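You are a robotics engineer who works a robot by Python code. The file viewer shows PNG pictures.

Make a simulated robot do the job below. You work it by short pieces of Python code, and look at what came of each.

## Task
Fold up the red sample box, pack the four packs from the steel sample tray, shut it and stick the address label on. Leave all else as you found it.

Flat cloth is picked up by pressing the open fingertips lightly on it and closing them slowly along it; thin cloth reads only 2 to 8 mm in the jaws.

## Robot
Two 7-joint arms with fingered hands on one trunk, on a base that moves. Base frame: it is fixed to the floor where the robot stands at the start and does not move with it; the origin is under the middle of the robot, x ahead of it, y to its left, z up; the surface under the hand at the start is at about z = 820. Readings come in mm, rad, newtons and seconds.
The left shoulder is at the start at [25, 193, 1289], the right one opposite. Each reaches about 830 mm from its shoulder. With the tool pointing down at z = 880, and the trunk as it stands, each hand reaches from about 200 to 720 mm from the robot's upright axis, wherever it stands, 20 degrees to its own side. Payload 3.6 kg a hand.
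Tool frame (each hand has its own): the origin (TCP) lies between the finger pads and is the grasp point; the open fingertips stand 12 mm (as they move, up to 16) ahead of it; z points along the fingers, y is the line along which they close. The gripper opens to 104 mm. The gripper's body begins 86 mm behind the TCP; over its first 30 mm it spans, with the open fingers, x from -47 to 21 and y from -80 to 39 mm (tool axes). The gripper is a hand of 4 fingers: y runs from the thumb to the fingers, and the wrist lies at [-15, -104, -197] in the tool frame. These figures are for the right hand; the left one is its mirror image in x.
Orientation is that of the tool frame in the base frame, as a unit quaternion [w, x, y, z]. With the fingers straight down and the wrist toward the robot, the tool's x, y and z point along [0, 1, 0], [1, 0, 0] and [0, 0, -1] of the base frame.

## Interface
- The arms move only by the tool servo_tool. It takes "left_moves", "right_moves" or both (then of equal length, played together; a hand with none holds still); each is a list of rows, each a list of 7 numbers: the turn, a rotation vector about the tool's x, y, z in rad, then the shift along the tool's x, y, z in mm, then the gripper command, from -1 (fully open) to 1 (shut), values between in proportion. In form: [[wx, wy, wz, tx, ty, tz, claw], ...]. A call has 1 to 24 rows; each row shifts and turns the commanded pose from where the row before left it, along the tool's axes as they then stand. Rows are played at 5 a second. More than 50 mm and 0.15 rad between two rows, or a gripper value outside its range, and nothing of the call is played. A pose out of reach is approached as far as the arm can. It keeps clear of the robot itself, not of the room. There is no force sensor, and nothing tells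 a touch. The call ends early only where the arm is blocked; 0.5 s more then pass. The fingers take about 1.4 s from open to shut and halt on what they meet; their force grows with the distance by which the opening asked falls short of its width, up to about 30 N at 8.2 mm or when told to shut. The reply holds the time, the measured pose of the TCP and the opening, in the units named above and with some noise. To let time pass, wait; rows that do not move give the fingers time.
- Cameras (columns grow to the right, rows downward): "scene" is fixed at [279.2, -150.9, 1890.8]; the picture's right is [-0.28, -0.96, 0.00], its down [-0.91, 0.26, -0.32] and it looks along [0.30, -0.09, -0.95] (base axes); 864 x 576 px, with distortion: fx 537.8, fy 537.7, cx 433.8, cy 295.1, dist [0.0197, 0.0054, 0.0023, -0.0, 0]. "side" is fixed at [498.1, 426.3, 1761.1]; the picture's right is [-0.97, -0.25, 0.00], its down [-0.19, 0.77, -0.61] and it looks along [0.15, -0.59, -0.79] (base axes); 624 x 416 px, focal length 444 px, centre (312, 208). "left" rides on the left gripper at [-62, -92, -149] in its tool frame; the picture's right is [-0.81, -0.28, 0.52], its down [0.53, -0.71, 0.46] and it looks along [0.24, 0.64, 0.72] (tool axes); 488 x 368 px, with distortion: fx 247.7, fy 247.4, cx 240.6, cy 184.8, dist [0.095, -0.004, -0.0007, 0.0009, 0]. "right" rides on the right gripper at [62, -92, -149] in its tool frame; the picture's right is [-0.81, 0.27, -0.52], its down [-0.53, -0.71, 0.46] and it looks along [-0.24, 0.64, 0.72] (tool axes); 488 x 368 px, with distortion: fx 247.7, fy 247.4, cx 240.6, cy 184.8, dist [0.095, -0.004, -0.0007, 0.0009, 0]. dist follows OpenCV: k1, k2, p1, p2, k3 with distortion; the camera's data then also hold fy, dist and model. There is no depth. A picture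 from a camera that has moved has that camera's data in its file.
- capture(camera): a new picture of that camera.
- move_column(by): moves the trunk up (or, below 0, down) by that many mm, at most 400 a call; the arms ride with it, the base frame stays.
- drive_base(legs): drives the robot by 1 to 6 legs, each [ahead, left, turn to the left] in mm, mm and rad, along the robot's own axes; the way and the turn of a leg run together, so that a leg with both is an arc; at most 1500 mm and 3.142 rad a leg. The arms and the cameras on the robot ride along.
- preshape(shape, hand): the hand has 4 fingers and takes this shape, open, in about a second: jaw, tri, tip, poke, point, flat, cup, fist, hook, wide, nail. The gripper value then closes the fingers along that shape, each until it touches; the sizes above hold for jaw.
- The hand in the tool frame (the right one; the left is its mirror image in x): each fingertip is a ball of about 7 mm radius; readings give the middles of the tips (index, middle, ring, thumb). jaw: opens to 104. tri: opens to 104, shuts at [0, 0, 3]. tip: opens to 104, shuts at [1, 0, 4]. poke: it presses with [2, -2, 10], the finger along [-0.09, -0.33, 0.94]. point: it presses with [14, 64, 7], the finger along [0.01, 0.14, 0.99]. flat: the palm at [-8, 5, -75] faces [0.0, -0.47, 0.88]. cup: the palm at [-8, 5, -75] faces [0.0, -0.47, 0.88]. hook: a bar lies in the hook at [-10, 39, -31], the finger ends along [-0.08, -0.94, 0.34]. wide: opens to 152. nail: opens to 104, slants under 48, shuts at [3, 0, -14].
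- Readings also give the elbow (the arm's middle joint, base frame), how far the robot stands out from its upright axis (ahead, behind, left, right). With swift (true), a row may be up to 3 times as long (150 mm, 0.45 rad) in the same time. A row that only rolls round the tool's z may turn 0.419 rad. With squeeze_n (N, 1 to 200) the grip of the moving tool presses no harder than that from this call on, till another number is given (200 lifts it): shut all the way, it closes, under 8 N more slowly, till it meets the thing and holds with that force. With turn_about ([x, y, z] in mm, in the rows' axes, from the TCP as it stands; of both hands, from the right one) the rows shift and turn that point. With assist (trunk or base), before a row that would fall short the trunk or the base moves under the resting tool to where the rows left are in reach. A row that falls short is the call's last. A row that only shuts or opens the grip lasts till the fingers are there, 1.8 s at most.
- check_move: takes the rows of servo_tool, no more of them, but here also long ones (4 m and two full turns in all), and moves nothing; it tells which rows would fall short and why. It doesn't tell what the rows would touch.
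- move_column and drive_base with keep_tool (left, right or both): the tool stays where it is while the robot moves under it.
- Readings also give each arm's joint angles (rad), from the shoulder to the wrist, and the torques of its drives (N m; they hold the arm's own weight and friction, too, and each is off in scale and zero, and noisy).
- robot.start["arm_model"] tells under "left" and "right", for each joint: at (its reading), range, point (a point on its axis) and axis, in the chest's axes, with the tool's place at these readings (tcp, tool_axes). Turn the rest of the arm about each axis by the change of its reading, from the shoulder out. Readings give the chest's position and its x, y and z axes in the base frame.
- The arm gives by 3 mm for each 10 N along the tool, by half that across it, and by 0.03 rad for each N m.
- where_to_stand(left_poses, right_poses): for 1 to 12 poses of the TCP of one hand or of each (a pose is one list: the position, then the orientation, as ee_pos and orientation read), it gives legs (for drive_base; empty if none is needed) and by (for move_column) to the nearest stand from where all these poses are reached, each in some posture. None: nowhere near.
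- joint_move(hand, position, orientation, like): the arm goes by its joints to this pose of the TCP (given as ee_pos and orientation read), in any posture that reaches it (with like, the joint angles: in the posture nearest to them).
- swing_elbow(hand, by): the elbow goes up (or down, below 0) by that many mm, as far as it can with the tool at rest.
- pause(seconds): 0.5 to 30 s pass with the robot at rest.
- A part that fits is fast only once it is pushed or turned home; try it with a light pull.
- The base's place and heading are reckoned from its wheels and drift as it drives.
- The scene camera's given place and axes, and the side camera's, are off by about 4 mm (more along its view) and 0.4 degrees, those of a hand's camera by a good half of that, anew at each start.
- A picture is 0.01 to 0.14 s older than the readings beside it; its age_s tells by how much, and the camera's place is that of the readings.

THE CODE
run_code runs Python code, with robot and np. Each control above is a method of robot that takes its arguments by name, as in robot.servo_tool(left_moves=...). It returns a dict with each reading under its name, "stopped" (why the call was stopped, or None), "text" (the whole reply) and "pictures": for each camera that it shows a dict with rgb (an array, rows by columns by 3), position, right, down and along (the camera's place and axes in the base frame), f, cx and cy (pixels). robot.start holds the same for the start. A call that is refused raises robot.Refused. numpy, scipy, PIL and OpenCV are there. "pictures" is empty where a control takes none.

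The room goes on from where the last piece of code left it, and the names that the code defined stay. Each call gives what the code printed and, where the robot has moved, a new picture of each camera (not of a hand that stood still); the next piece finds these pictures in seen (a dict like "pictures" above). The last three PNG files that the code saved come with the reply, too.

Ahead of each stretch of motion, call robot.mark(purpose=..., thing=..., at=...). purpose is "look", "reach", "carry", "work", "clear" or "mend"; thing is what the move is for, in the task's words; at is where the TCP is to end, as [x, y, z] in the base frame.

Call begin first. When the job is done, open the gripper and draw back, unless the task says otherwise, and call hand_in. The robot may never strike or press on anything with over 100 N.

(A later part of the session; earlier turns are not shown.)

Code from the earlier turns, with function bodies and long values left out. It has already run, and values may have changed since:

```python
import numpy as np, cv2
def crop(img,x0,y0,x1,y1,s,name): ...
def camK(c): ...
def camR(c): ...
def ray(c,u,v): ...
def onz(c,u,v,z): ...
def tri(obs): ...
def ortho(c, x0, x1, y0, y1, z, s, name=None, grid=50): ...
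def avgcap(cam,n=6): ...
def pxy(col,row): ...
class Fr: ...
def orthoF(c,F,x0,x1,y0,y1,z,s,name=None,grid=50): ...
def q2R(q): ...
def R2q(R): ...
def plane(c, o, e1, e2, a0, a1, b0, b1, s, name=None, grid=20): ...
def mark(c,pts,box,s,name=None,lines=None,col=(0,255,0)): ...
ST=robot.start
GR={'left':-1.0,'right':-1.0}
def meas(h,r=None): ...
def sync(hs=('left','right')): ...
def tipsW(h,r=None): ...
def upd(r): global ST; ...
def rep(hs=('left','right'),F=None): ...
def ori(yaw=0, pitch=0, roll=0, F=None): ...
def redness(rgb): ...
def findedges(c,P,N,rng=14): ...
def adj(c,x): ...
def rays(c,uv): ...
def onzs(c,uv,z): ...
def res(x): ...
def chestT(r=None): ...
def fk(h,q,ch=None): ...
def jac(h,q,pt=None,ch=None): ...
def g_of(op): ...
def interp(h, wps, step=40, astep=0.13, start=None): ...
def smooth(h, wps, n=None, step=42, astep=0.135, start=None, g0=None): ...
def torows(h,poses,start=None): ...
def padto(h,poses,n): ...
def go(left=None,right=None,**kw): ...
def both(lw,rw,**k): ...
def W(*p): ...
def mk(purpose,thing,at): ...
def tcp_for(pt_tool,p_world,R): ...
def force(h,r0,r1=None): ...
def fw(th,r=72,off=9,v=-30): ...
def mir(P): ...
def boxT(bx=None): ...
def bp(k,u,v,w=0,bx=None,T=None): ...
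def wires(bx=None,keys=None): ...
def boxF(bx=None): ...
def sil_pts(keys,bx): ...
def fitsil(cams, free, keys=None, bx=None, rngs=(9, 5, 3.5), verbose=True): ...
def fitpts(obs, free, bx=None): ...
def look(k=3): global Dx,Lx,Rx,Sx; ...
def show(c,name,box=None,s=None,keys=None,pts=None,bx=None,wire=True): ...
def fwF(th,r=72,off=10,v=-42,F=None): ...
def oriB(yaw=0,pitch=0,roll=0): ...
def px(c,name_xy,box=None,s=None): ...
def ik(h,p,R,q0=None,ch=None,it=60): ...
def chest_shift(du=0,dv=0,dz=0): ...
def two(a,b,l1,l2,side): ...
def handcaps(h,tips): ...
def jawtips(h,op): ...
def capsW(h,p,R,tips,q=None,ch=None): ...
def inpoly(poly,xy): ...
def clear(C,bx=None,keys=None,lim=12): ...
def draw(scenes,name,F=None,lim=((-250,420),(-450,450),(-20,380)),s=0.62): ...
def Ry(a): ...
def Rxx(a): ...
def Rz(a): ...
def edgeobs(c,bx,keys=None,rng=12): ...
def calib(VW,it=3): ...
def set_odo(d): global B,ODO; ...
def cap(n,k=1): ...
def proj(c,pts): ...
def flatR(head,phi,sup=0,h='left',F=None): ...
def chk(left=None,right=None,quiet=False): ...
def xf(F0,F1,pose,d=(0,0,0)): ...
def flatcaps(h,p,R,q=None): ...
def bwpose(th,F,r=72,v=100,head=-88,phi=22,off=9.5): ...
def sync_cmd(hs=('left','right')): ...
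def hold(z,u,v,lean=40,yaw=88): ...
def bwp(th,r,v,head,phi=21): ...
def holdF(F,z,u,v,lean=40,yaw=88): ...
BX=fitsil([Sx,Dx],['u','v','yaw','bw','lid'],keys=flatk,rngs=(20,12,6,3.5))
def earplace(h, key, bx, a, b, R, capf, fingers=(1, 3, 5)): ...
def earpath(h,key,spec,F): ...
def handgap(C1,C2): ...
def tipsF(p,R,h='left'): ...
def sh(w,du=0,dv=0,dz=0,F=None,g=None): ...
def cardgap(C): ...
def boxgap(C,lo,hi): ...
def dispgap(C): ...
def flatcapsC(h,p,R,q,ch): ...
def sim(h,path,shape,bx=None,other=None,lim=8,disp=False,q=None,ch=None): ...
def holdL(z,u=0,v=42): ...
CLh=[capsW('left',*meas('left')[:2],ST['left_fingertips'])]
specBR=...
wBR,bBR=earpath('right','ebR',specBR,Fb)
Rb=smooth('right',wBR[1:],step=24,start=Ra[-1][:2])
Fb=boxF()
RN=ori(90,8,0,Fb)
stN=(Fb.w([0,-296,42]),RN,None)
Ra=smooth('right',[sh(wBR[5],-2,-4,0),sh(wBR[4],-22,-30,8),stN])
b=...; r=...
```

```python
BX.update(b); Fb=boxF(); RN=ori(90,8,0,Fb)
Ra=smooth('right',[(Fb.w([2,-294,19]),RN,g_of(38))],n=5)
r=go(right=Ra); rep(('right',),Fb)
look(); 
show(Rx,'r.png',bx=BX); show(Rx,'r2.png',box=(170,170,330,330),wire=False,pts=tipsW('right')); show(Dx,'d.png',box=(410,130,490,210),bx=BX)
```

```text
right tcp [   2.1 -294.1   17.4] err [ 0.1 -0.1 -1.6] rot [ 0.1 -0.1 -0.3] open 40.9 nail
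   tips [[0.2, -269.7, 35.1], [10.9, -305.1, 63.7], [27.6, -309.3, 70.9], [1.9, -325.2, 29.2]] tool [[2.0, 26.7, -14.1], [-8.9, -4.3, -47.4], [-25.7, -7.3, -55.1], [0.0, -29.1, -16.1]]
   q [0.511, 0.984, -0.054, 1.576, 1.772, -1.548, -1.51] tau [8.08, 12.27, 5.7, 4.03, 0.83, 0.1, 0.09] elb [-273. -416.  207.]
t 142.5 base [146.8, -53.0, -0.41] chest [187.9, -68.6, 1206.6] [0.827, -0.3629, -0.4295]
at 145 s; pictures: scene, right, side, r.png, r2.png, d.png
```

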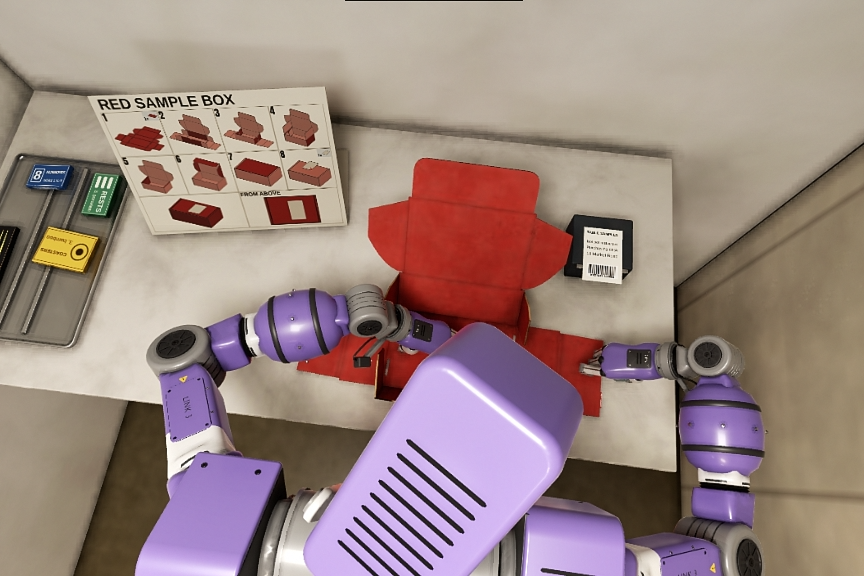

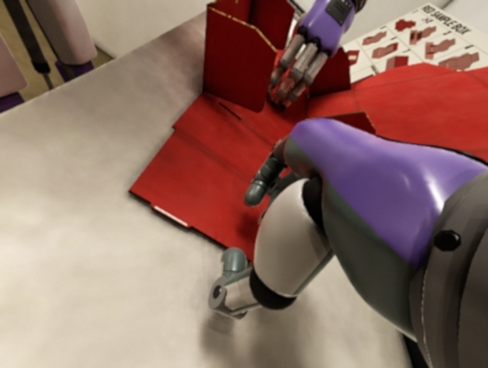

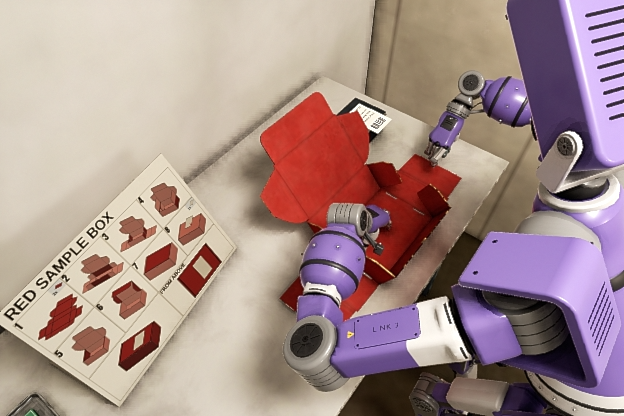

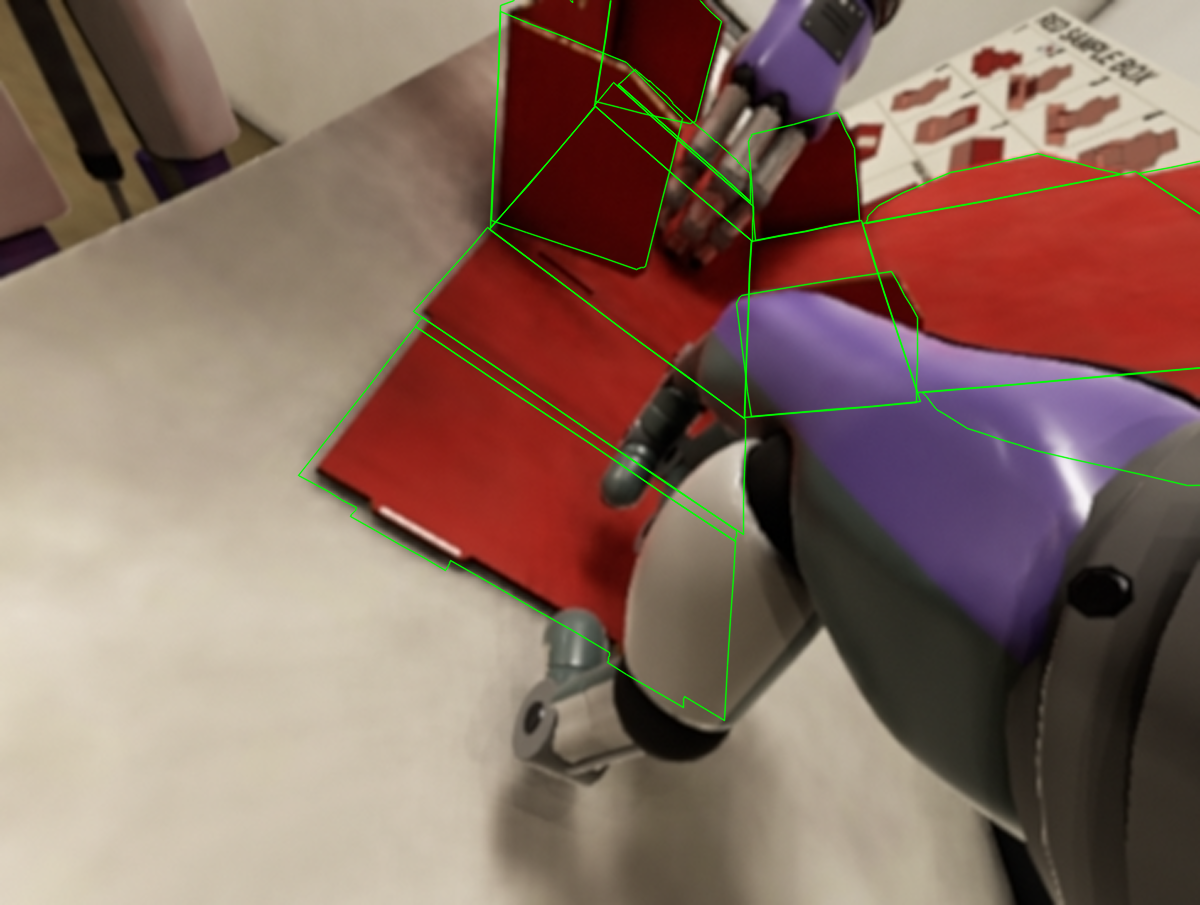

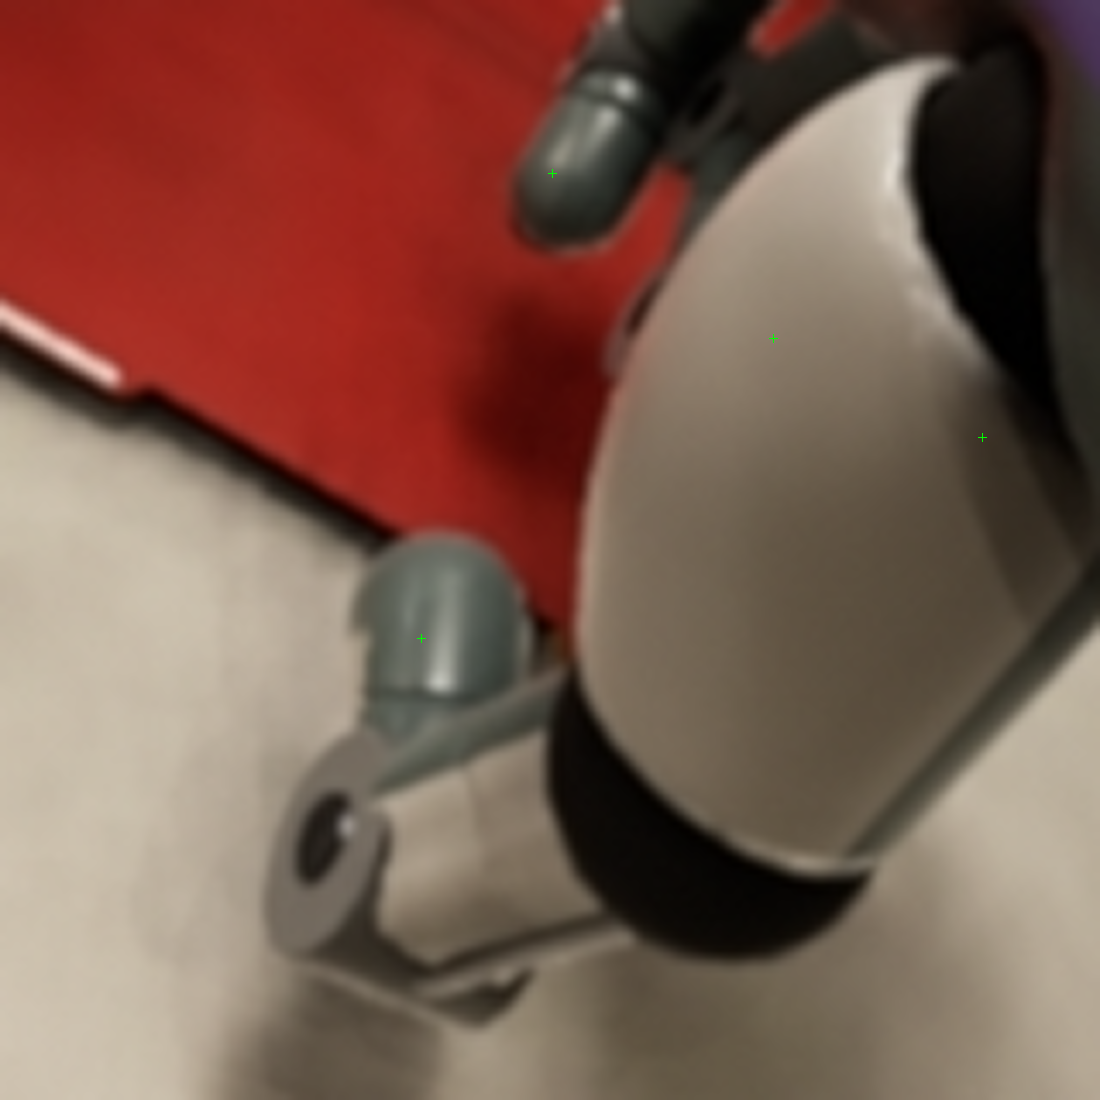

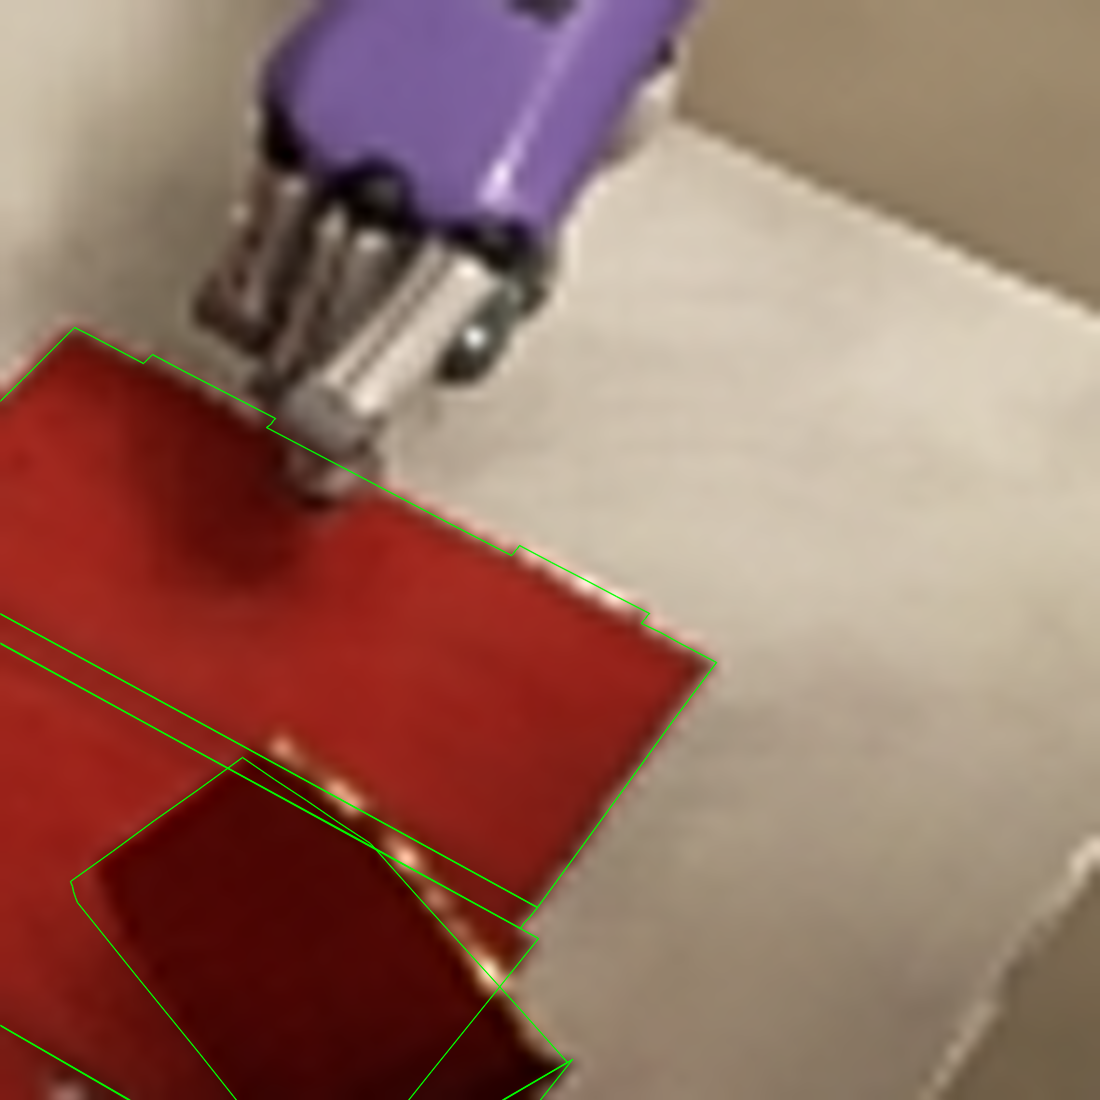

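```python
p,R=meas('right')[:2]
def ontool(c,uv,x):
    o=(c['position']-p)@R; d=ray(c,*uv)@R; return o+d*(x-o[0])/d[0]
bx_=(170,170,330,330)
for nm,uv in (('ip',(327,835)),('tipend',(440,530)),('nailcorner',(353,625)),('nailfront',(375,560))):
    print(nm,[ontool(Rx,px(Rx,uv,bx_),x).round(1).tolist() for x in (0,6,9,12)])
obs=[(Rx,'iR',(-76,-301.5,1.5),px(Rx,(317,469))),(Rx,'sR',(-83,-213.5,1.5),px(Rx,(426,316))),(Rx,'base',(-61,-122,1.5),px(Rx,(538,250))),(Rx,'base',(-27,-122,1.5),px(Rx,(592,294))),(Rx,'iR',(-29,-301.5,1.5),px(Rx,(470,556)))]
b=fitpts(obs,['u','v','z']); b=fitpts(obs,['u','v'])
show(Lx,'l.png',box=(120,40,260,180),wire=False)
```

```text
ip [[0.0, -45.5, -10.3], [6.0, -50.5, -25.1], [9.0, -53.0, -32.4], [12.0, -55.5, -39.8]]
tipend [[0.0, -17.0, -12.1], [6.0, -25.0, -26.7], [9.0, -29.0, -34.0], [12.0, -33.0, -41.3]]
nailcorner [[-0.0, -23.3, 1.1], [6.0, -30.6, -14.9], [9.0, -34.3, -22.9], [12.0, -38.0, -30.9]]
nailfront [[0.0, -16.0, 1.6], [6.0, -24.1, -14.5], [9.0, -28.2, -22.5], [12.0, -32.2, -30.5]]
{'u': 52.6, 'v': -44.9, 'z': 0.8} [ 0.9  1.1  0.1 -2.2  0.   1.1  0.4  0.1 -1.3 -0.1]
{'u': 52.6, 'v': -45.5} [ 0.8  1.2  0.1 -2.5  0.2  0.8  0.6 -0.1 -1.2  0.1]
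at 145 s; pictures: l.png
```

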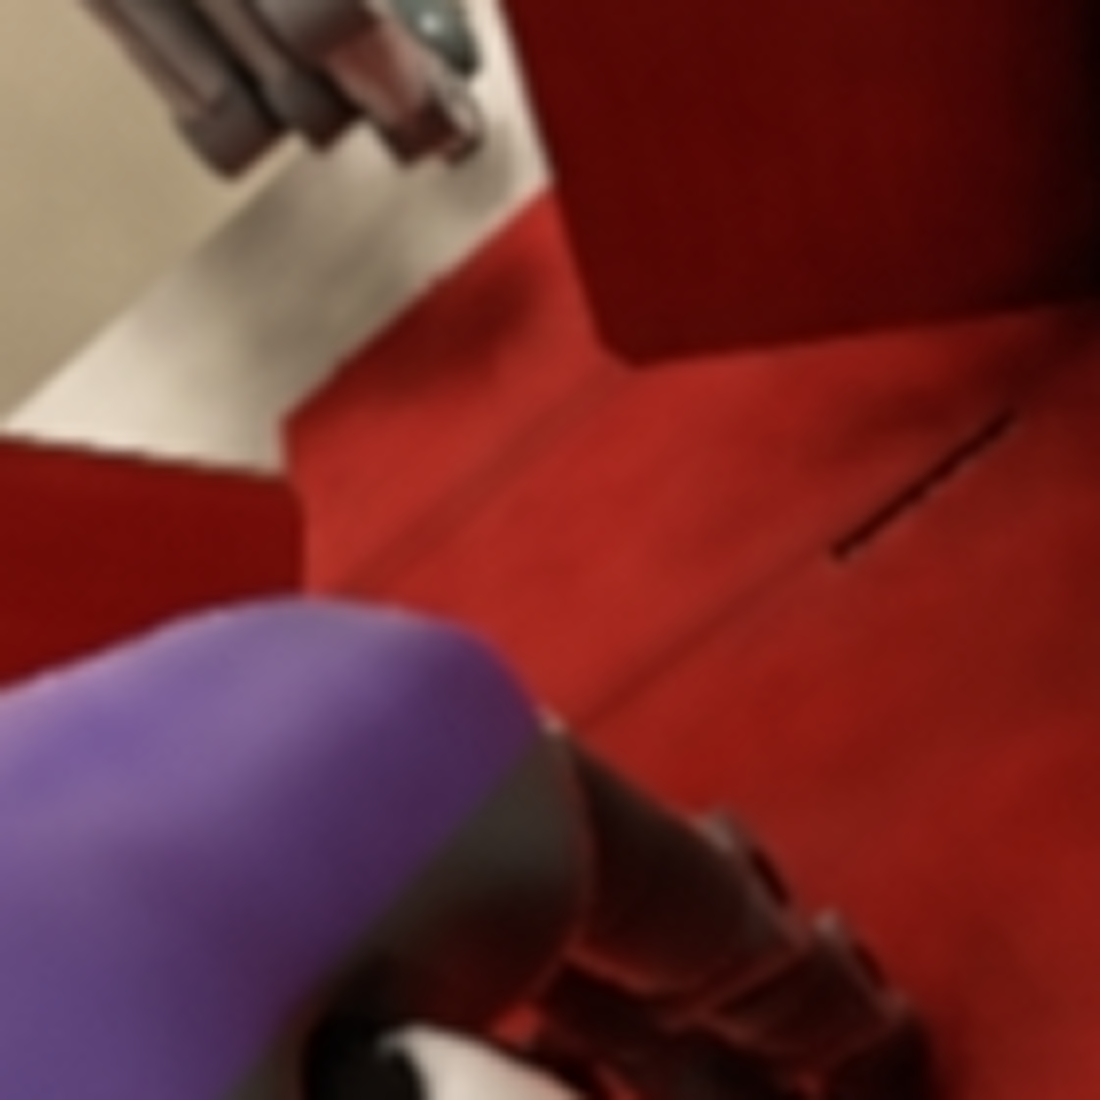

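```python
TH=np.array([0,-29.1,-16.1])
def thumbAt(u,v,z,R=None,g=None): 
    R=RN if R is None else R
    return (tcp_for(TH,Fb.w([u,v,z]),R),R,g)
r0=ST
Ra=interp('right',[(*thumbAt(3,-320,12),12),(*thumbAt(3,-316,4),5),(*thumbAt(3,-304,4),4)])
r=go(right=Ra); rep(('right',),Fb); print(force('right',r0))
look(); show(Rx,'r.png',box=(120,130,330,330),bx=b); show(Lx,'l.png',box=(120,40,260,180),wire=False)
```

```text
right tcp [   2.5 -275.2   -4.8] err [-0.5 -2.2  3.1] rot [-0.6 -0.4  0.2] open 38.7 nail
   tips [[2.1, -251.1, 11.8], [11.2, -285.5, 41.7], [27.0, -289.6, 49.9], [1.5, -303.8, 7.2]] tool [[0.3, 26.0, -13.4], [-8.9, -4.3, -47.4], [-24.8, -7.4, -55.9], [1.0, -26.8, -15.6]]
   q [0.52, 0.935, -0.099, 1.585, 1.712, -1.506, -1.508] tau [5.36, 6.41, 0.93, 4.03, 0.8, 0.17, 0.05] elb [-270. -410.  195.]
t 148.3 base [146.8, -53.0, -0.41] chest [188.7, -70.5, 1206.2] [0.8271, -0.363, -0.429]
[ 0.  -8.8 12. ]
at 150 s; pictures: scene, right, side, r.png, l.png
```

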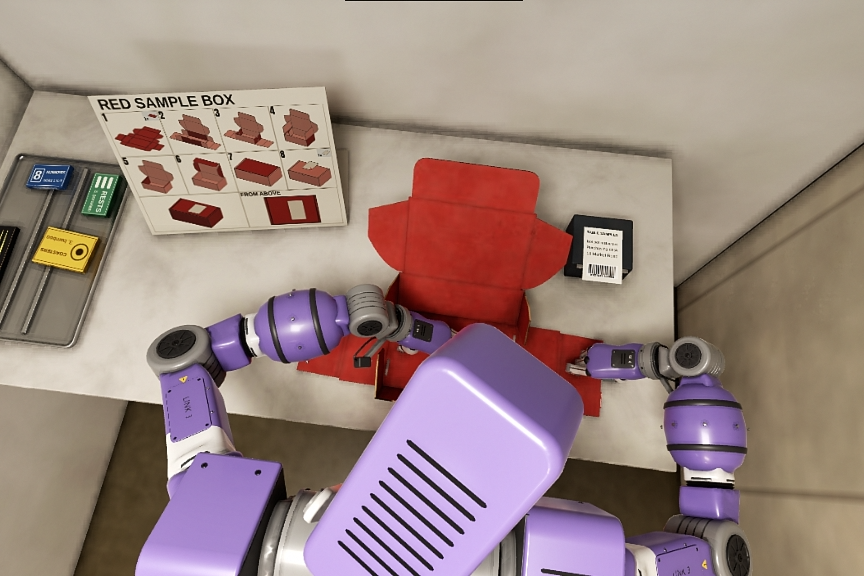

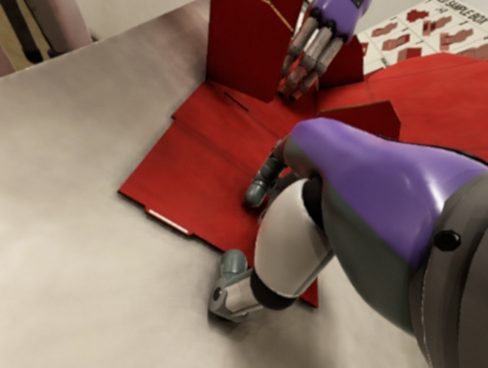

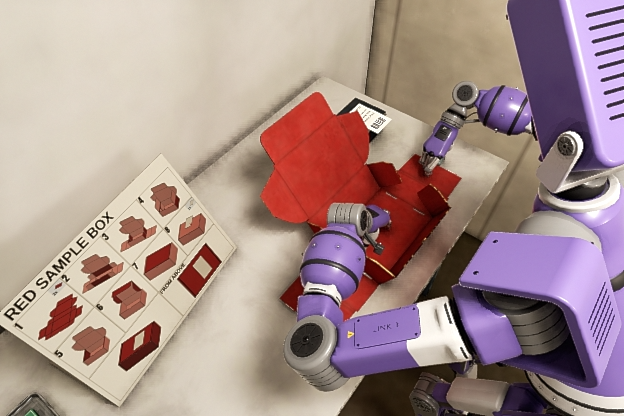

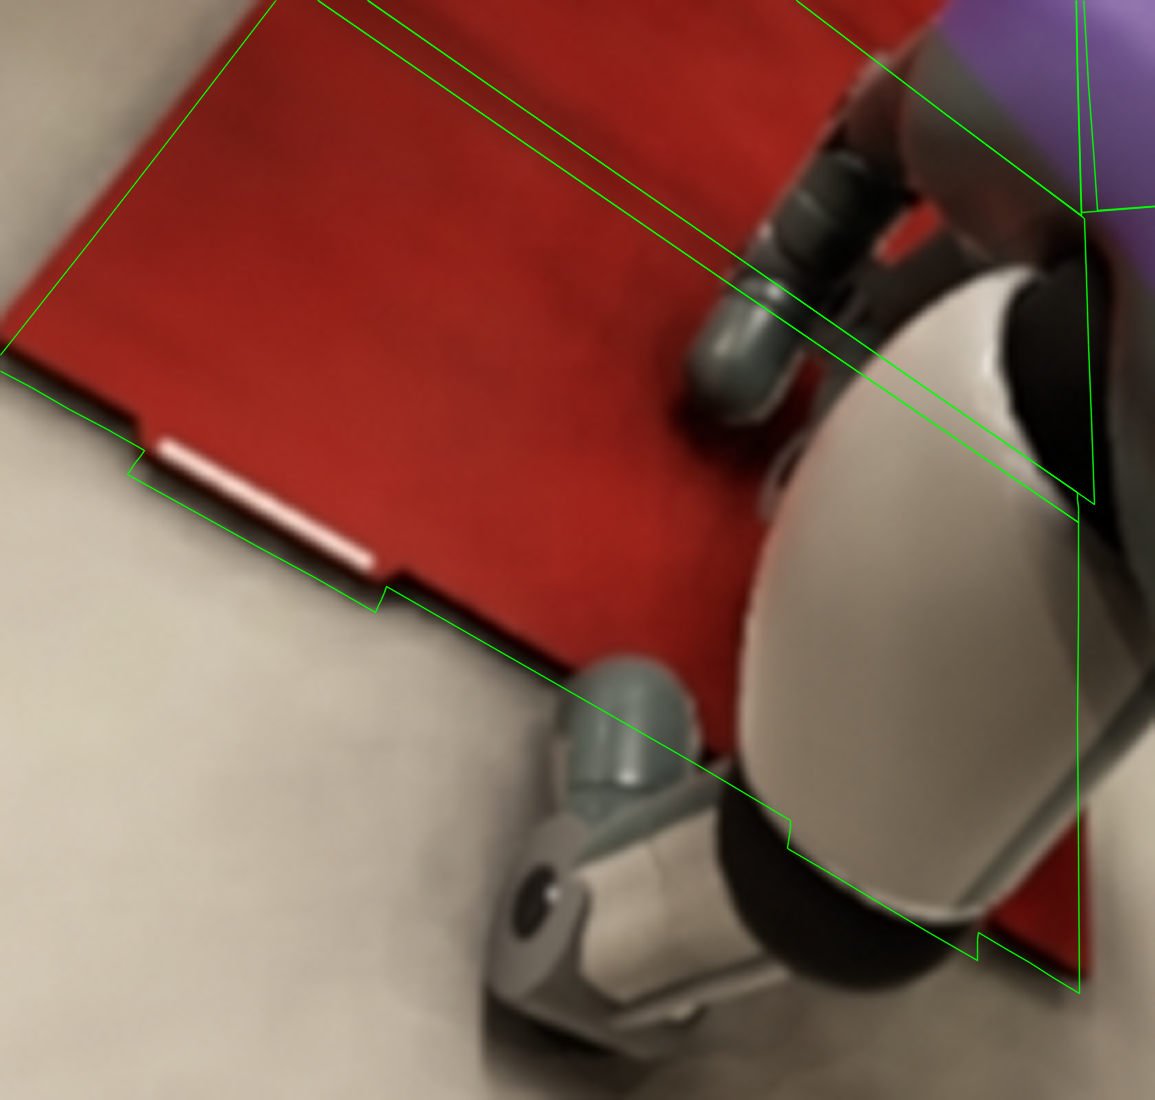

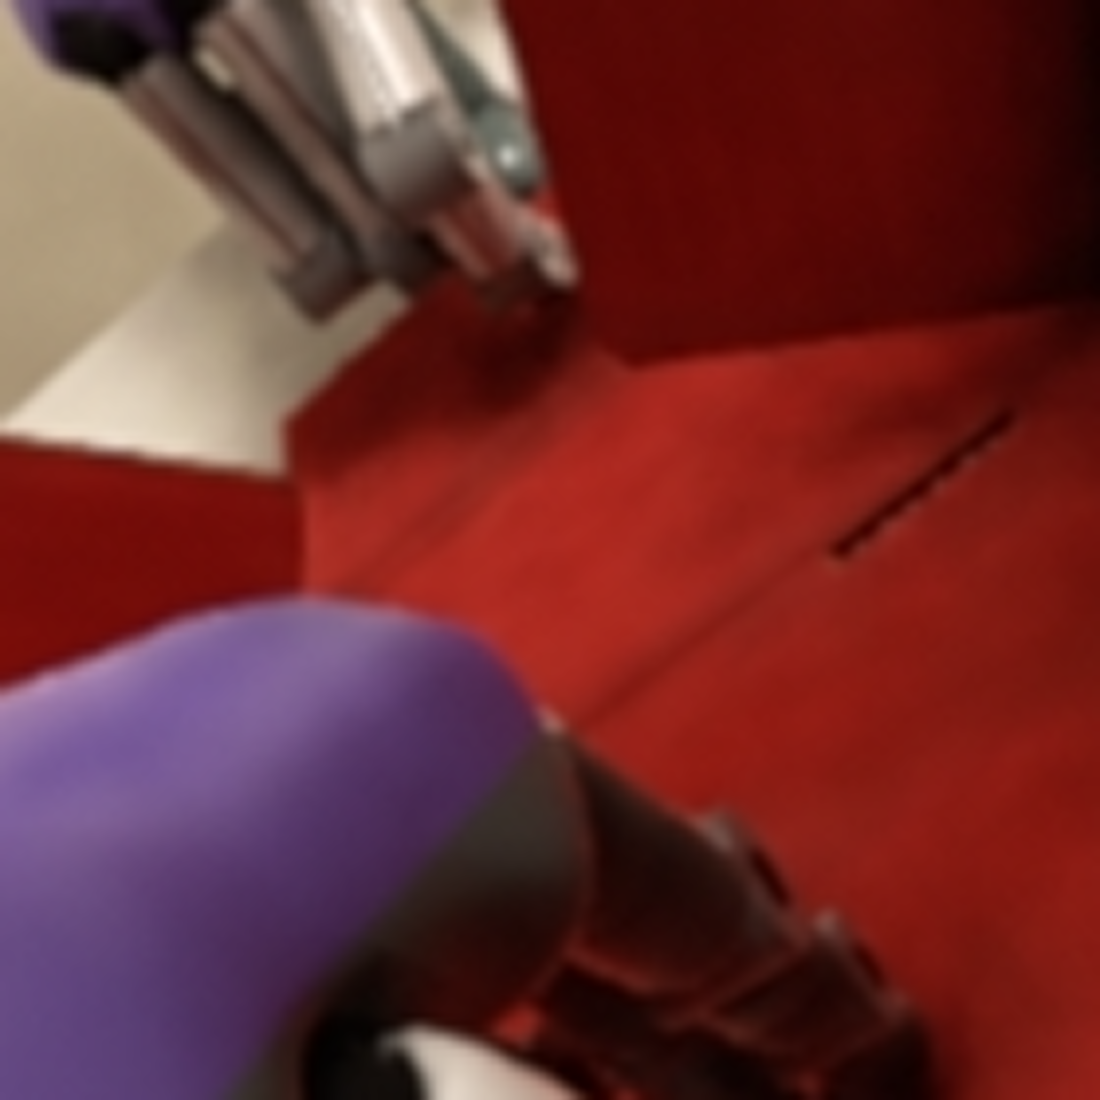

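```python
bx_=(120,130,330,330)
def flapfit(pts,bx_,free=('u','v')):
    obs=[(Rx,'iR',q,px(Rx,uv,bx_)) for q,uv in pts]
    return fitpts(obs,list(free))
b=flapfit([((-76,-301.5,1.5),(-5,332)),((-59,-301.5,1.5),(137,416)),((-29,-301.5,1.5),(405,569)),((76,-301.5,1.5),(1090,974))],bx_)
print('edge v in Fb',Fb.l(bp('iR',0,-301.5,bx=b)))
RN2=ori(90,11,0,Fb)
Ra=interp('right',[(*thumbAt(3,-299.5,4.8,RN2),2.5)])
r=go(right=Ra); rep(('right',),Fb); print(force('right',r0))
look(); show(Rx,'r.png',box=bx_,bx=b); show(Lx,'l.png',box=(120,40,260,180),wire=False)
```

```text
{'u': 51.6, 'v': -43.5} [ 0.4  1.4  2.2  1.6 -2.6 -1.3 -1.6 -0.7]
edge v in Fb [   2.664 -296.404    1.5  ]
right tcp [   5.1 -275.2   -1.6] err [ 2.1 -7.3  3.9] rot [-0.9 -0.7  0.1] open 39.0 nail
   tips [[4.5, -252.0, 16.2], [13.4, -287.8, 44.4], [29.2, -292.3, 52.4], [3.8, -306.4, 7.9]] tool [[0.3, 26.0, -13.4], [-8.9, -4.3, -47.4], [-24.8, -7.4, -55.9], [1.2, -29.0, -14.9]]
   q [0.524, 0.923, -0.087, 1.559, 1.747, -1.518, -1.534] tau [4.61, 3.55, -0.34, 4.1, 1.94, -0.25, 0.2] elb [-270. -407.  193.]
t 153.5 base [146.7, -53.0, -0.41] chest [188.0, -70.5, 1207.8] [0.8271, -0.3628, -0.4292]
[  2.1 -15.5  11.7]
at 156 s; pictures: scene, side, r.png, l.png
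```

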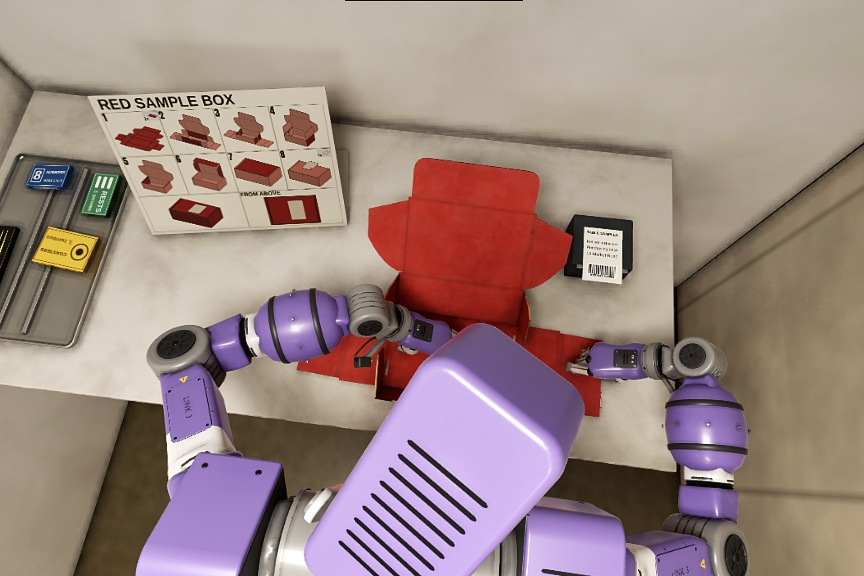

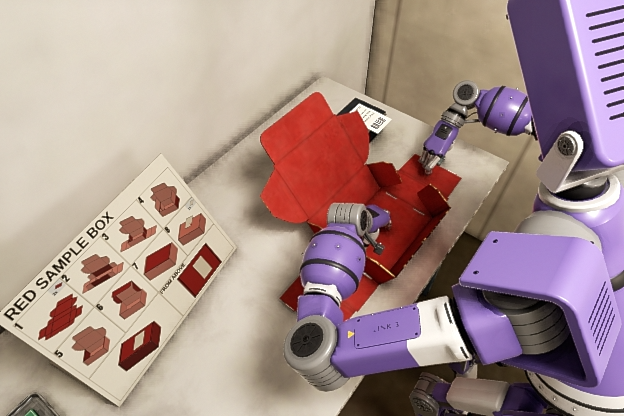

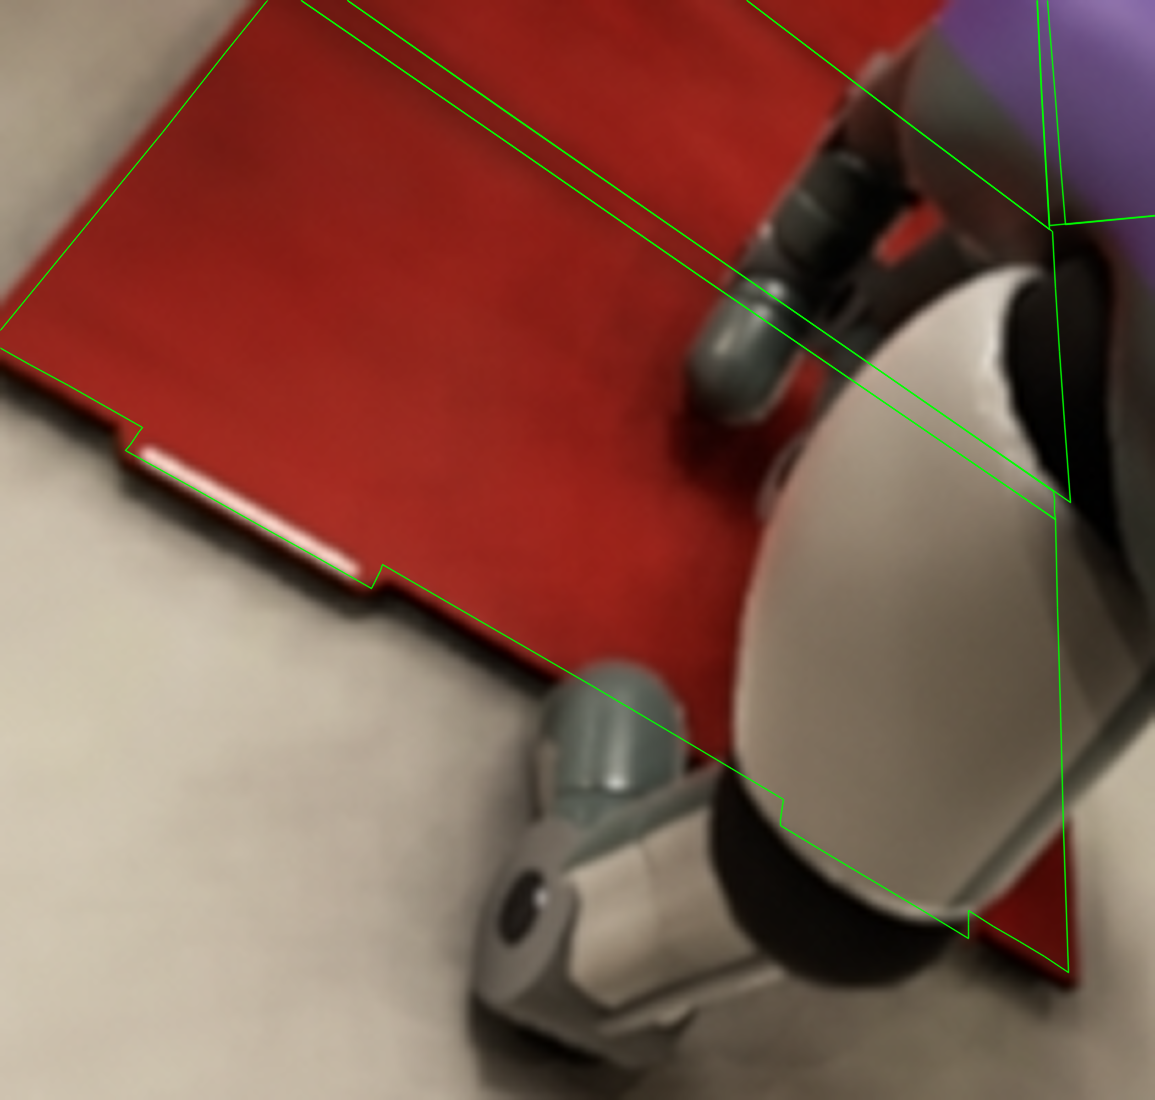

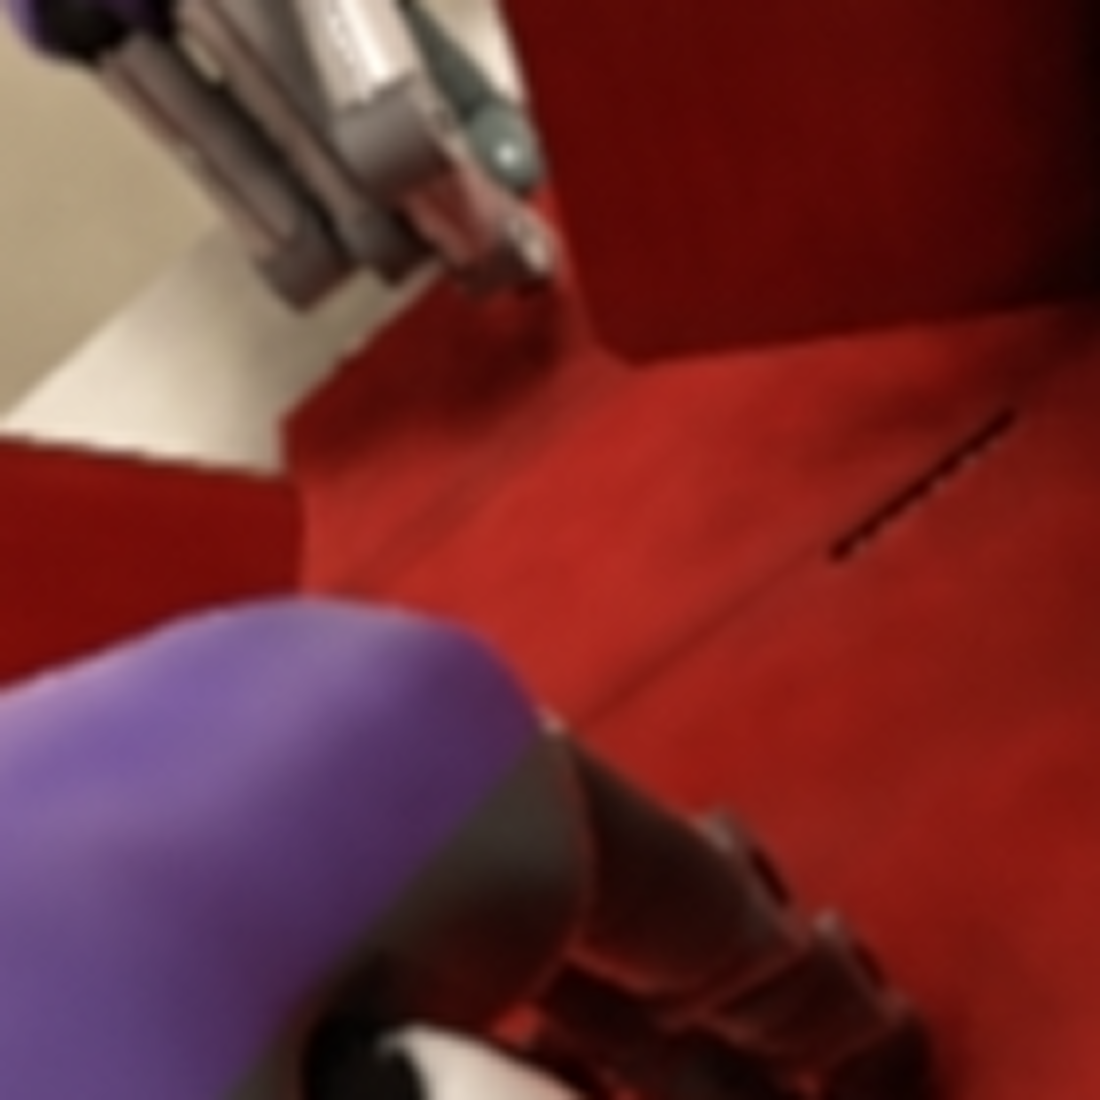

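```python
def arcT(al,rad,pitch,u=3,g=None,v0=-124.):
    a=np.radians(al); return thumbAt(u,v0-rad*np.cos(a),1.5+rad*np.sin(a),ori(90,pitch,0,Fb),g)
Ra=[arcT(a,rad,pt) for a,rad,pt in ((2.0,176,11),(3.2,176,12),(4.6,176,13),(6.2,176,14),(8,176,15))]
Ra=[(p,R,GR['right']) for p,R,g in Ra]
mk('work','red sample box: raise right side flap',Ra[-1][0])
r=go(right=Ra); rep(('right','left'),Fb); print(force('right',r0))
look(); show(Rx,'r.png',box=bx_,bx=b); show(Lx,'l.png',box=(120,40,260,180),wire=False)
```

```text
right tcp [   3.5 -268.6   16.5] err [ 0.5 -2.6 -1.5] rot [-0.2 -0.1  0. ] open 39.5 nail
   tips [[3.1, -246.9, 36.1], [12.3, -284.9, 61.2], [28.1, -290.0, 68.7], [1.0, -301.1, 22.6]] tool [[0.3, 26.0, -13.4], [-8.9, -4.3, -47.4], [-24.8, -7.4, -55.9], [2.5, -29.9, -14.2]]
   q [0.524, 0.923, -0.052, 1.545, 1.827, -1.562, -1.536] tau [7.76, 7.38, 3.14, 5.45, 2.38, -0.45, 0.24] elb [-270. -405.  192.]
left tcp [-1.7 38.8 13.3] err [ 0.3 -3.2  8.3] rot [-1.3 -0.4 -0.3] open 91.2 jaw
   tips [[-7.5, -18.3, 11.5], [9.0, -20.5, 10.8], [25.4, -20.8, 14.6], [-2.3, 95.2, 11.1]] tool [[-5.5, 57.1, 3.1], [11.0, 59.2, 3.9], [27.5, 59.5, 0.3], [-0.9, -56.4, 0.9]]
   q [1.375, 0.688, -1.363, 1.941, 1.335, -0.932, -0.494] tau [7.3, 1.45, 0.85, 0.74, -0.73, -0.61, 0.09] elb [-117.  405.  228.]
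t 157.2 base [146.8, -53.0, -0.41] chest [188.6, -71.2, 1208.0] [0.827, -0.3626, -0.4297]
[  2.7 -10.3   0.8]
at 159 s; pictures: scene, right, side, r.png, l.png
```

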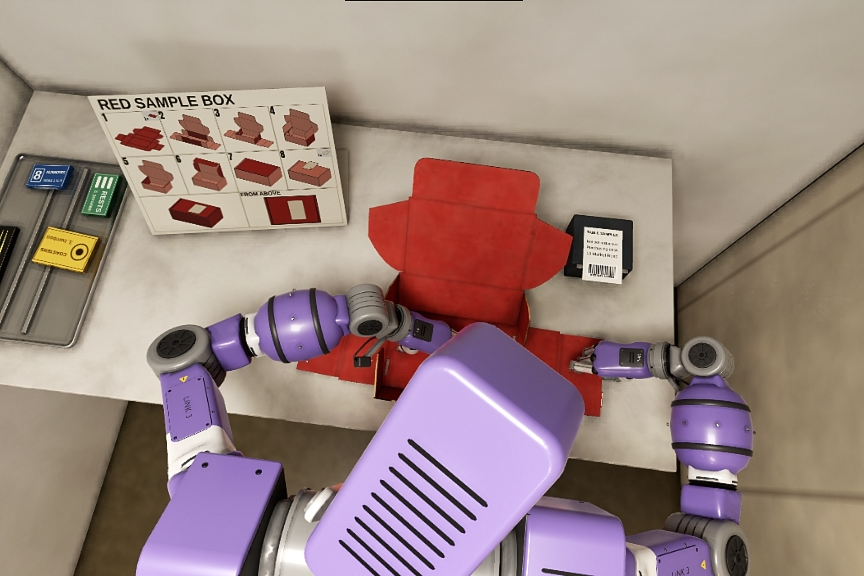

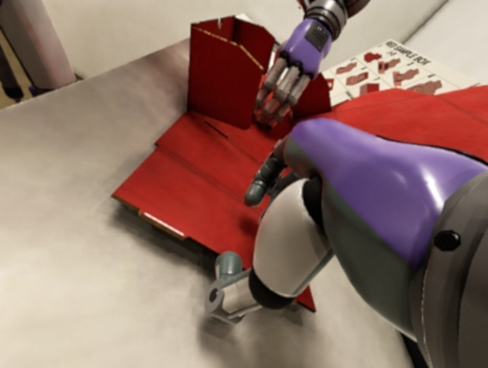

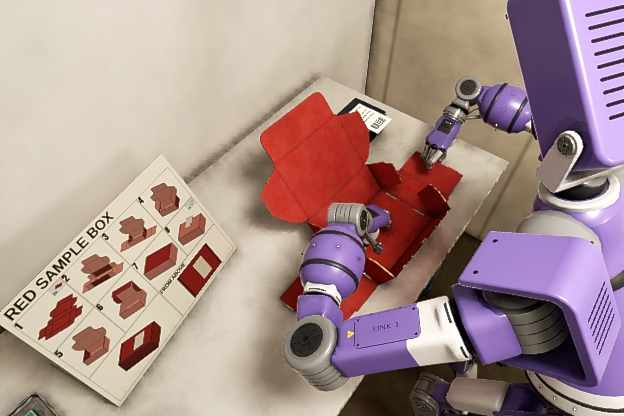

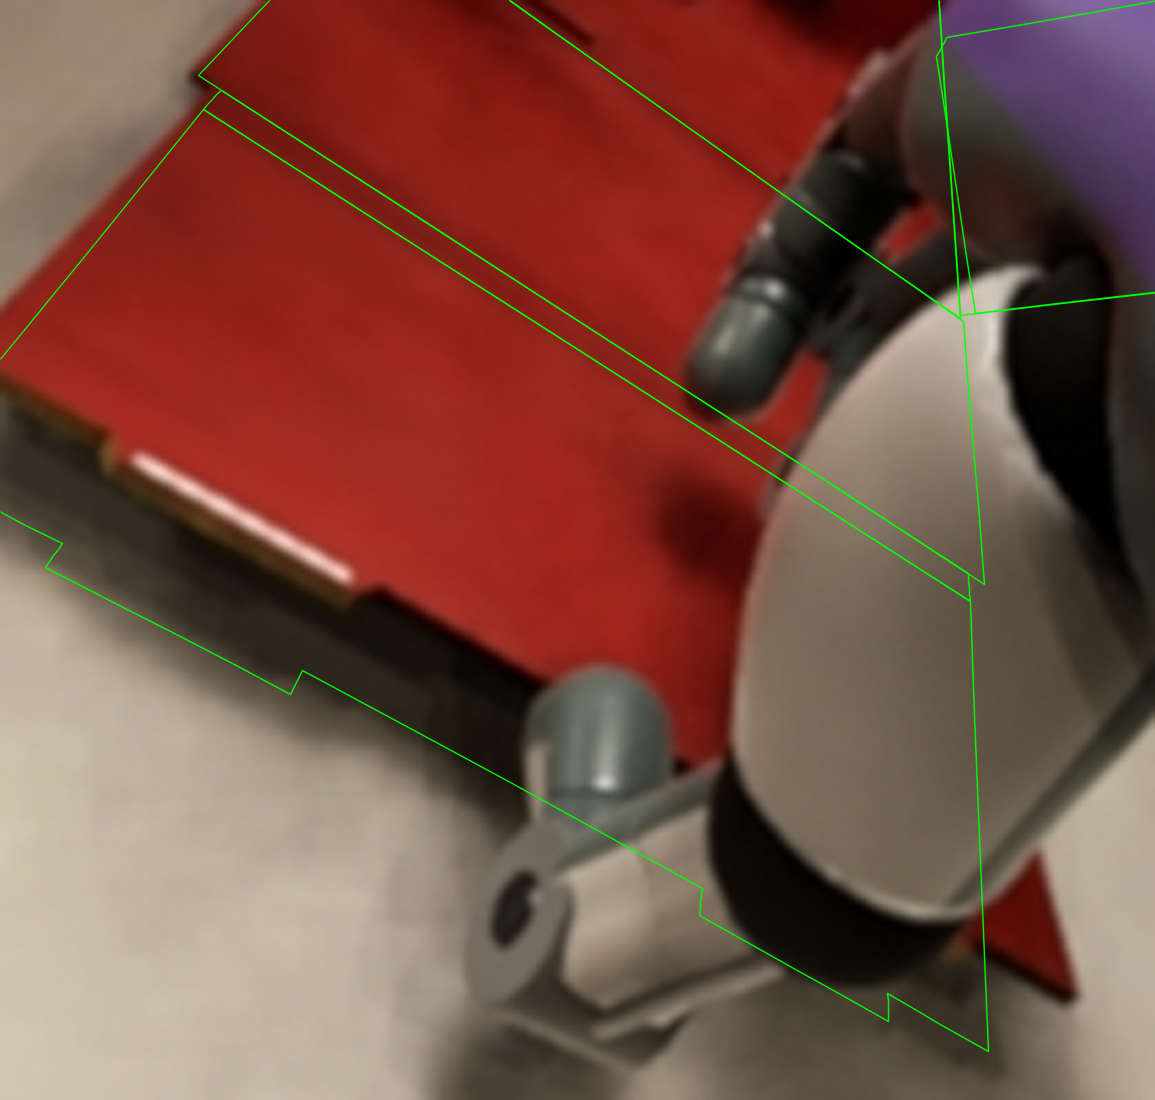

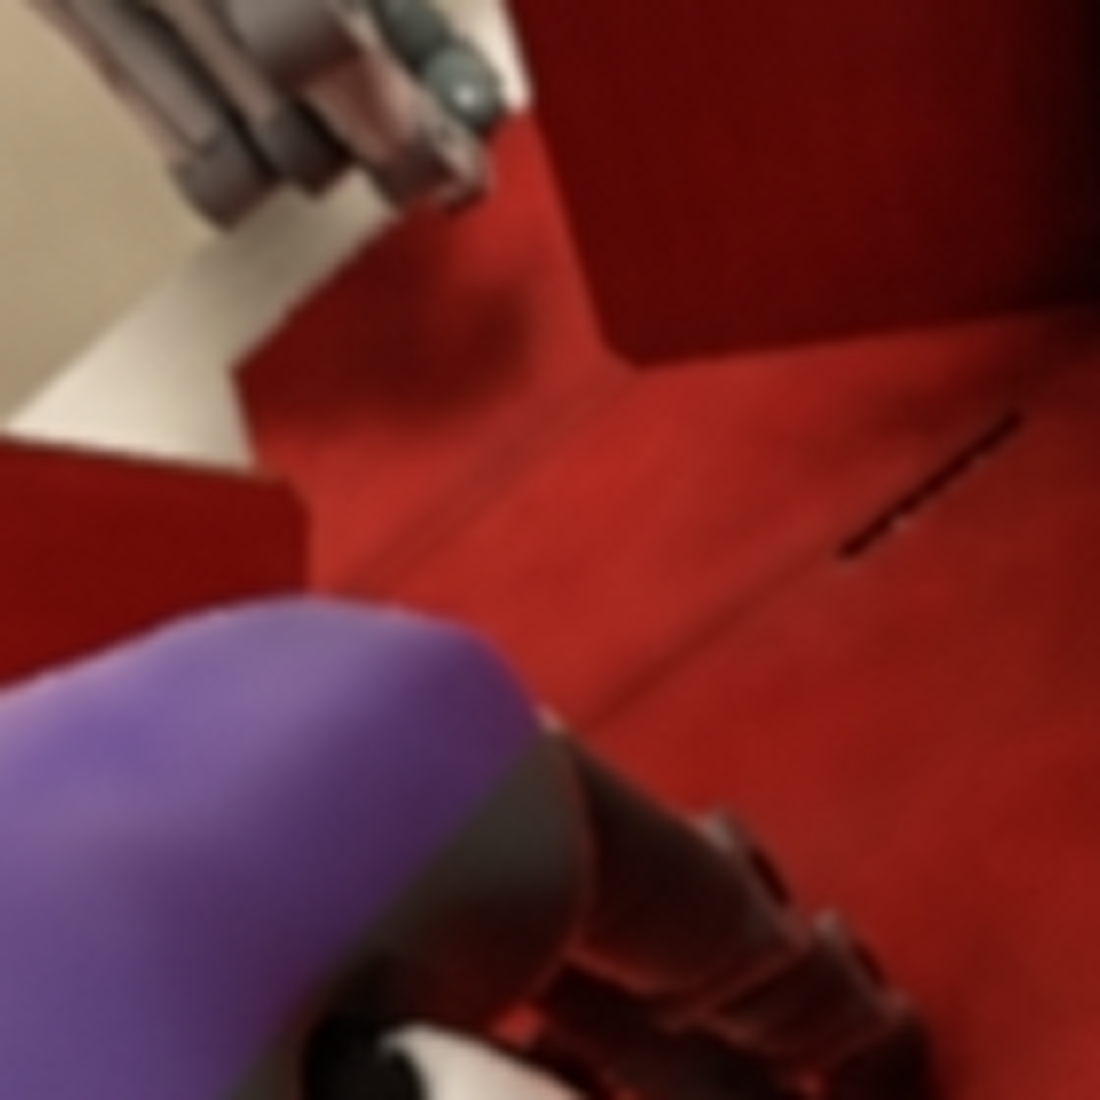

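```python
Ra=[arcT(a,rad,pt) for a,rad,pt in ((11,176,15),(15,176,15),(20,176,15),(25,175.5,15),(30,175,15),(35,174,15))]
Ra=[(p,R,GR['right']) for p,R,g in Ra]
mk('work','red sample box: raise right side flap',Ra[-1][0])
r=go(right=Ra); rep(('right',),Fb); print(force('right',r0))
look(); show(Rx,'r.png',bx=dict(b,sR=27,tR=6,iR=6)); show(Dx,'d.png',box=(340,100,520,280),bx=dict(BX,sR=27,tR=6,iR=6))
```

```text
right tcp [   3.2 -232.8   93.4] err [0.2 1.5 0.1] rot [-0.2 -0.   0.2] open 36.0 nail
   tips [[2.8, -211.1, 113.0], [12.1, -249.0, 138.1], [28.0, -254.2, 145.6], [-1.2, -259.2, 99.9]] tool [[0.3, 26.0, -13.4], [-8.9, -4.3, -47.4], [-24.8, -7.4, -55.9], [4.5, -23.9, -13.1]]
   q [0.56, 0.993, -0.023, 1.775, 1.901, -1.541, -1.283] tau [8.59, 9.66, 5.38, 4.12, 1.29, 0.38, -0.04] elb [-264. -419.  211.]
t 161.2 base [146.8, -52.9, -0.41] chest [188.8, -68.7, 1207.3] [0.8269, -0.3628, -0.4296]
[-0.8 -4.2  1. ]
at 163 s; pictures: scene, right, side, r.png, d.png
```

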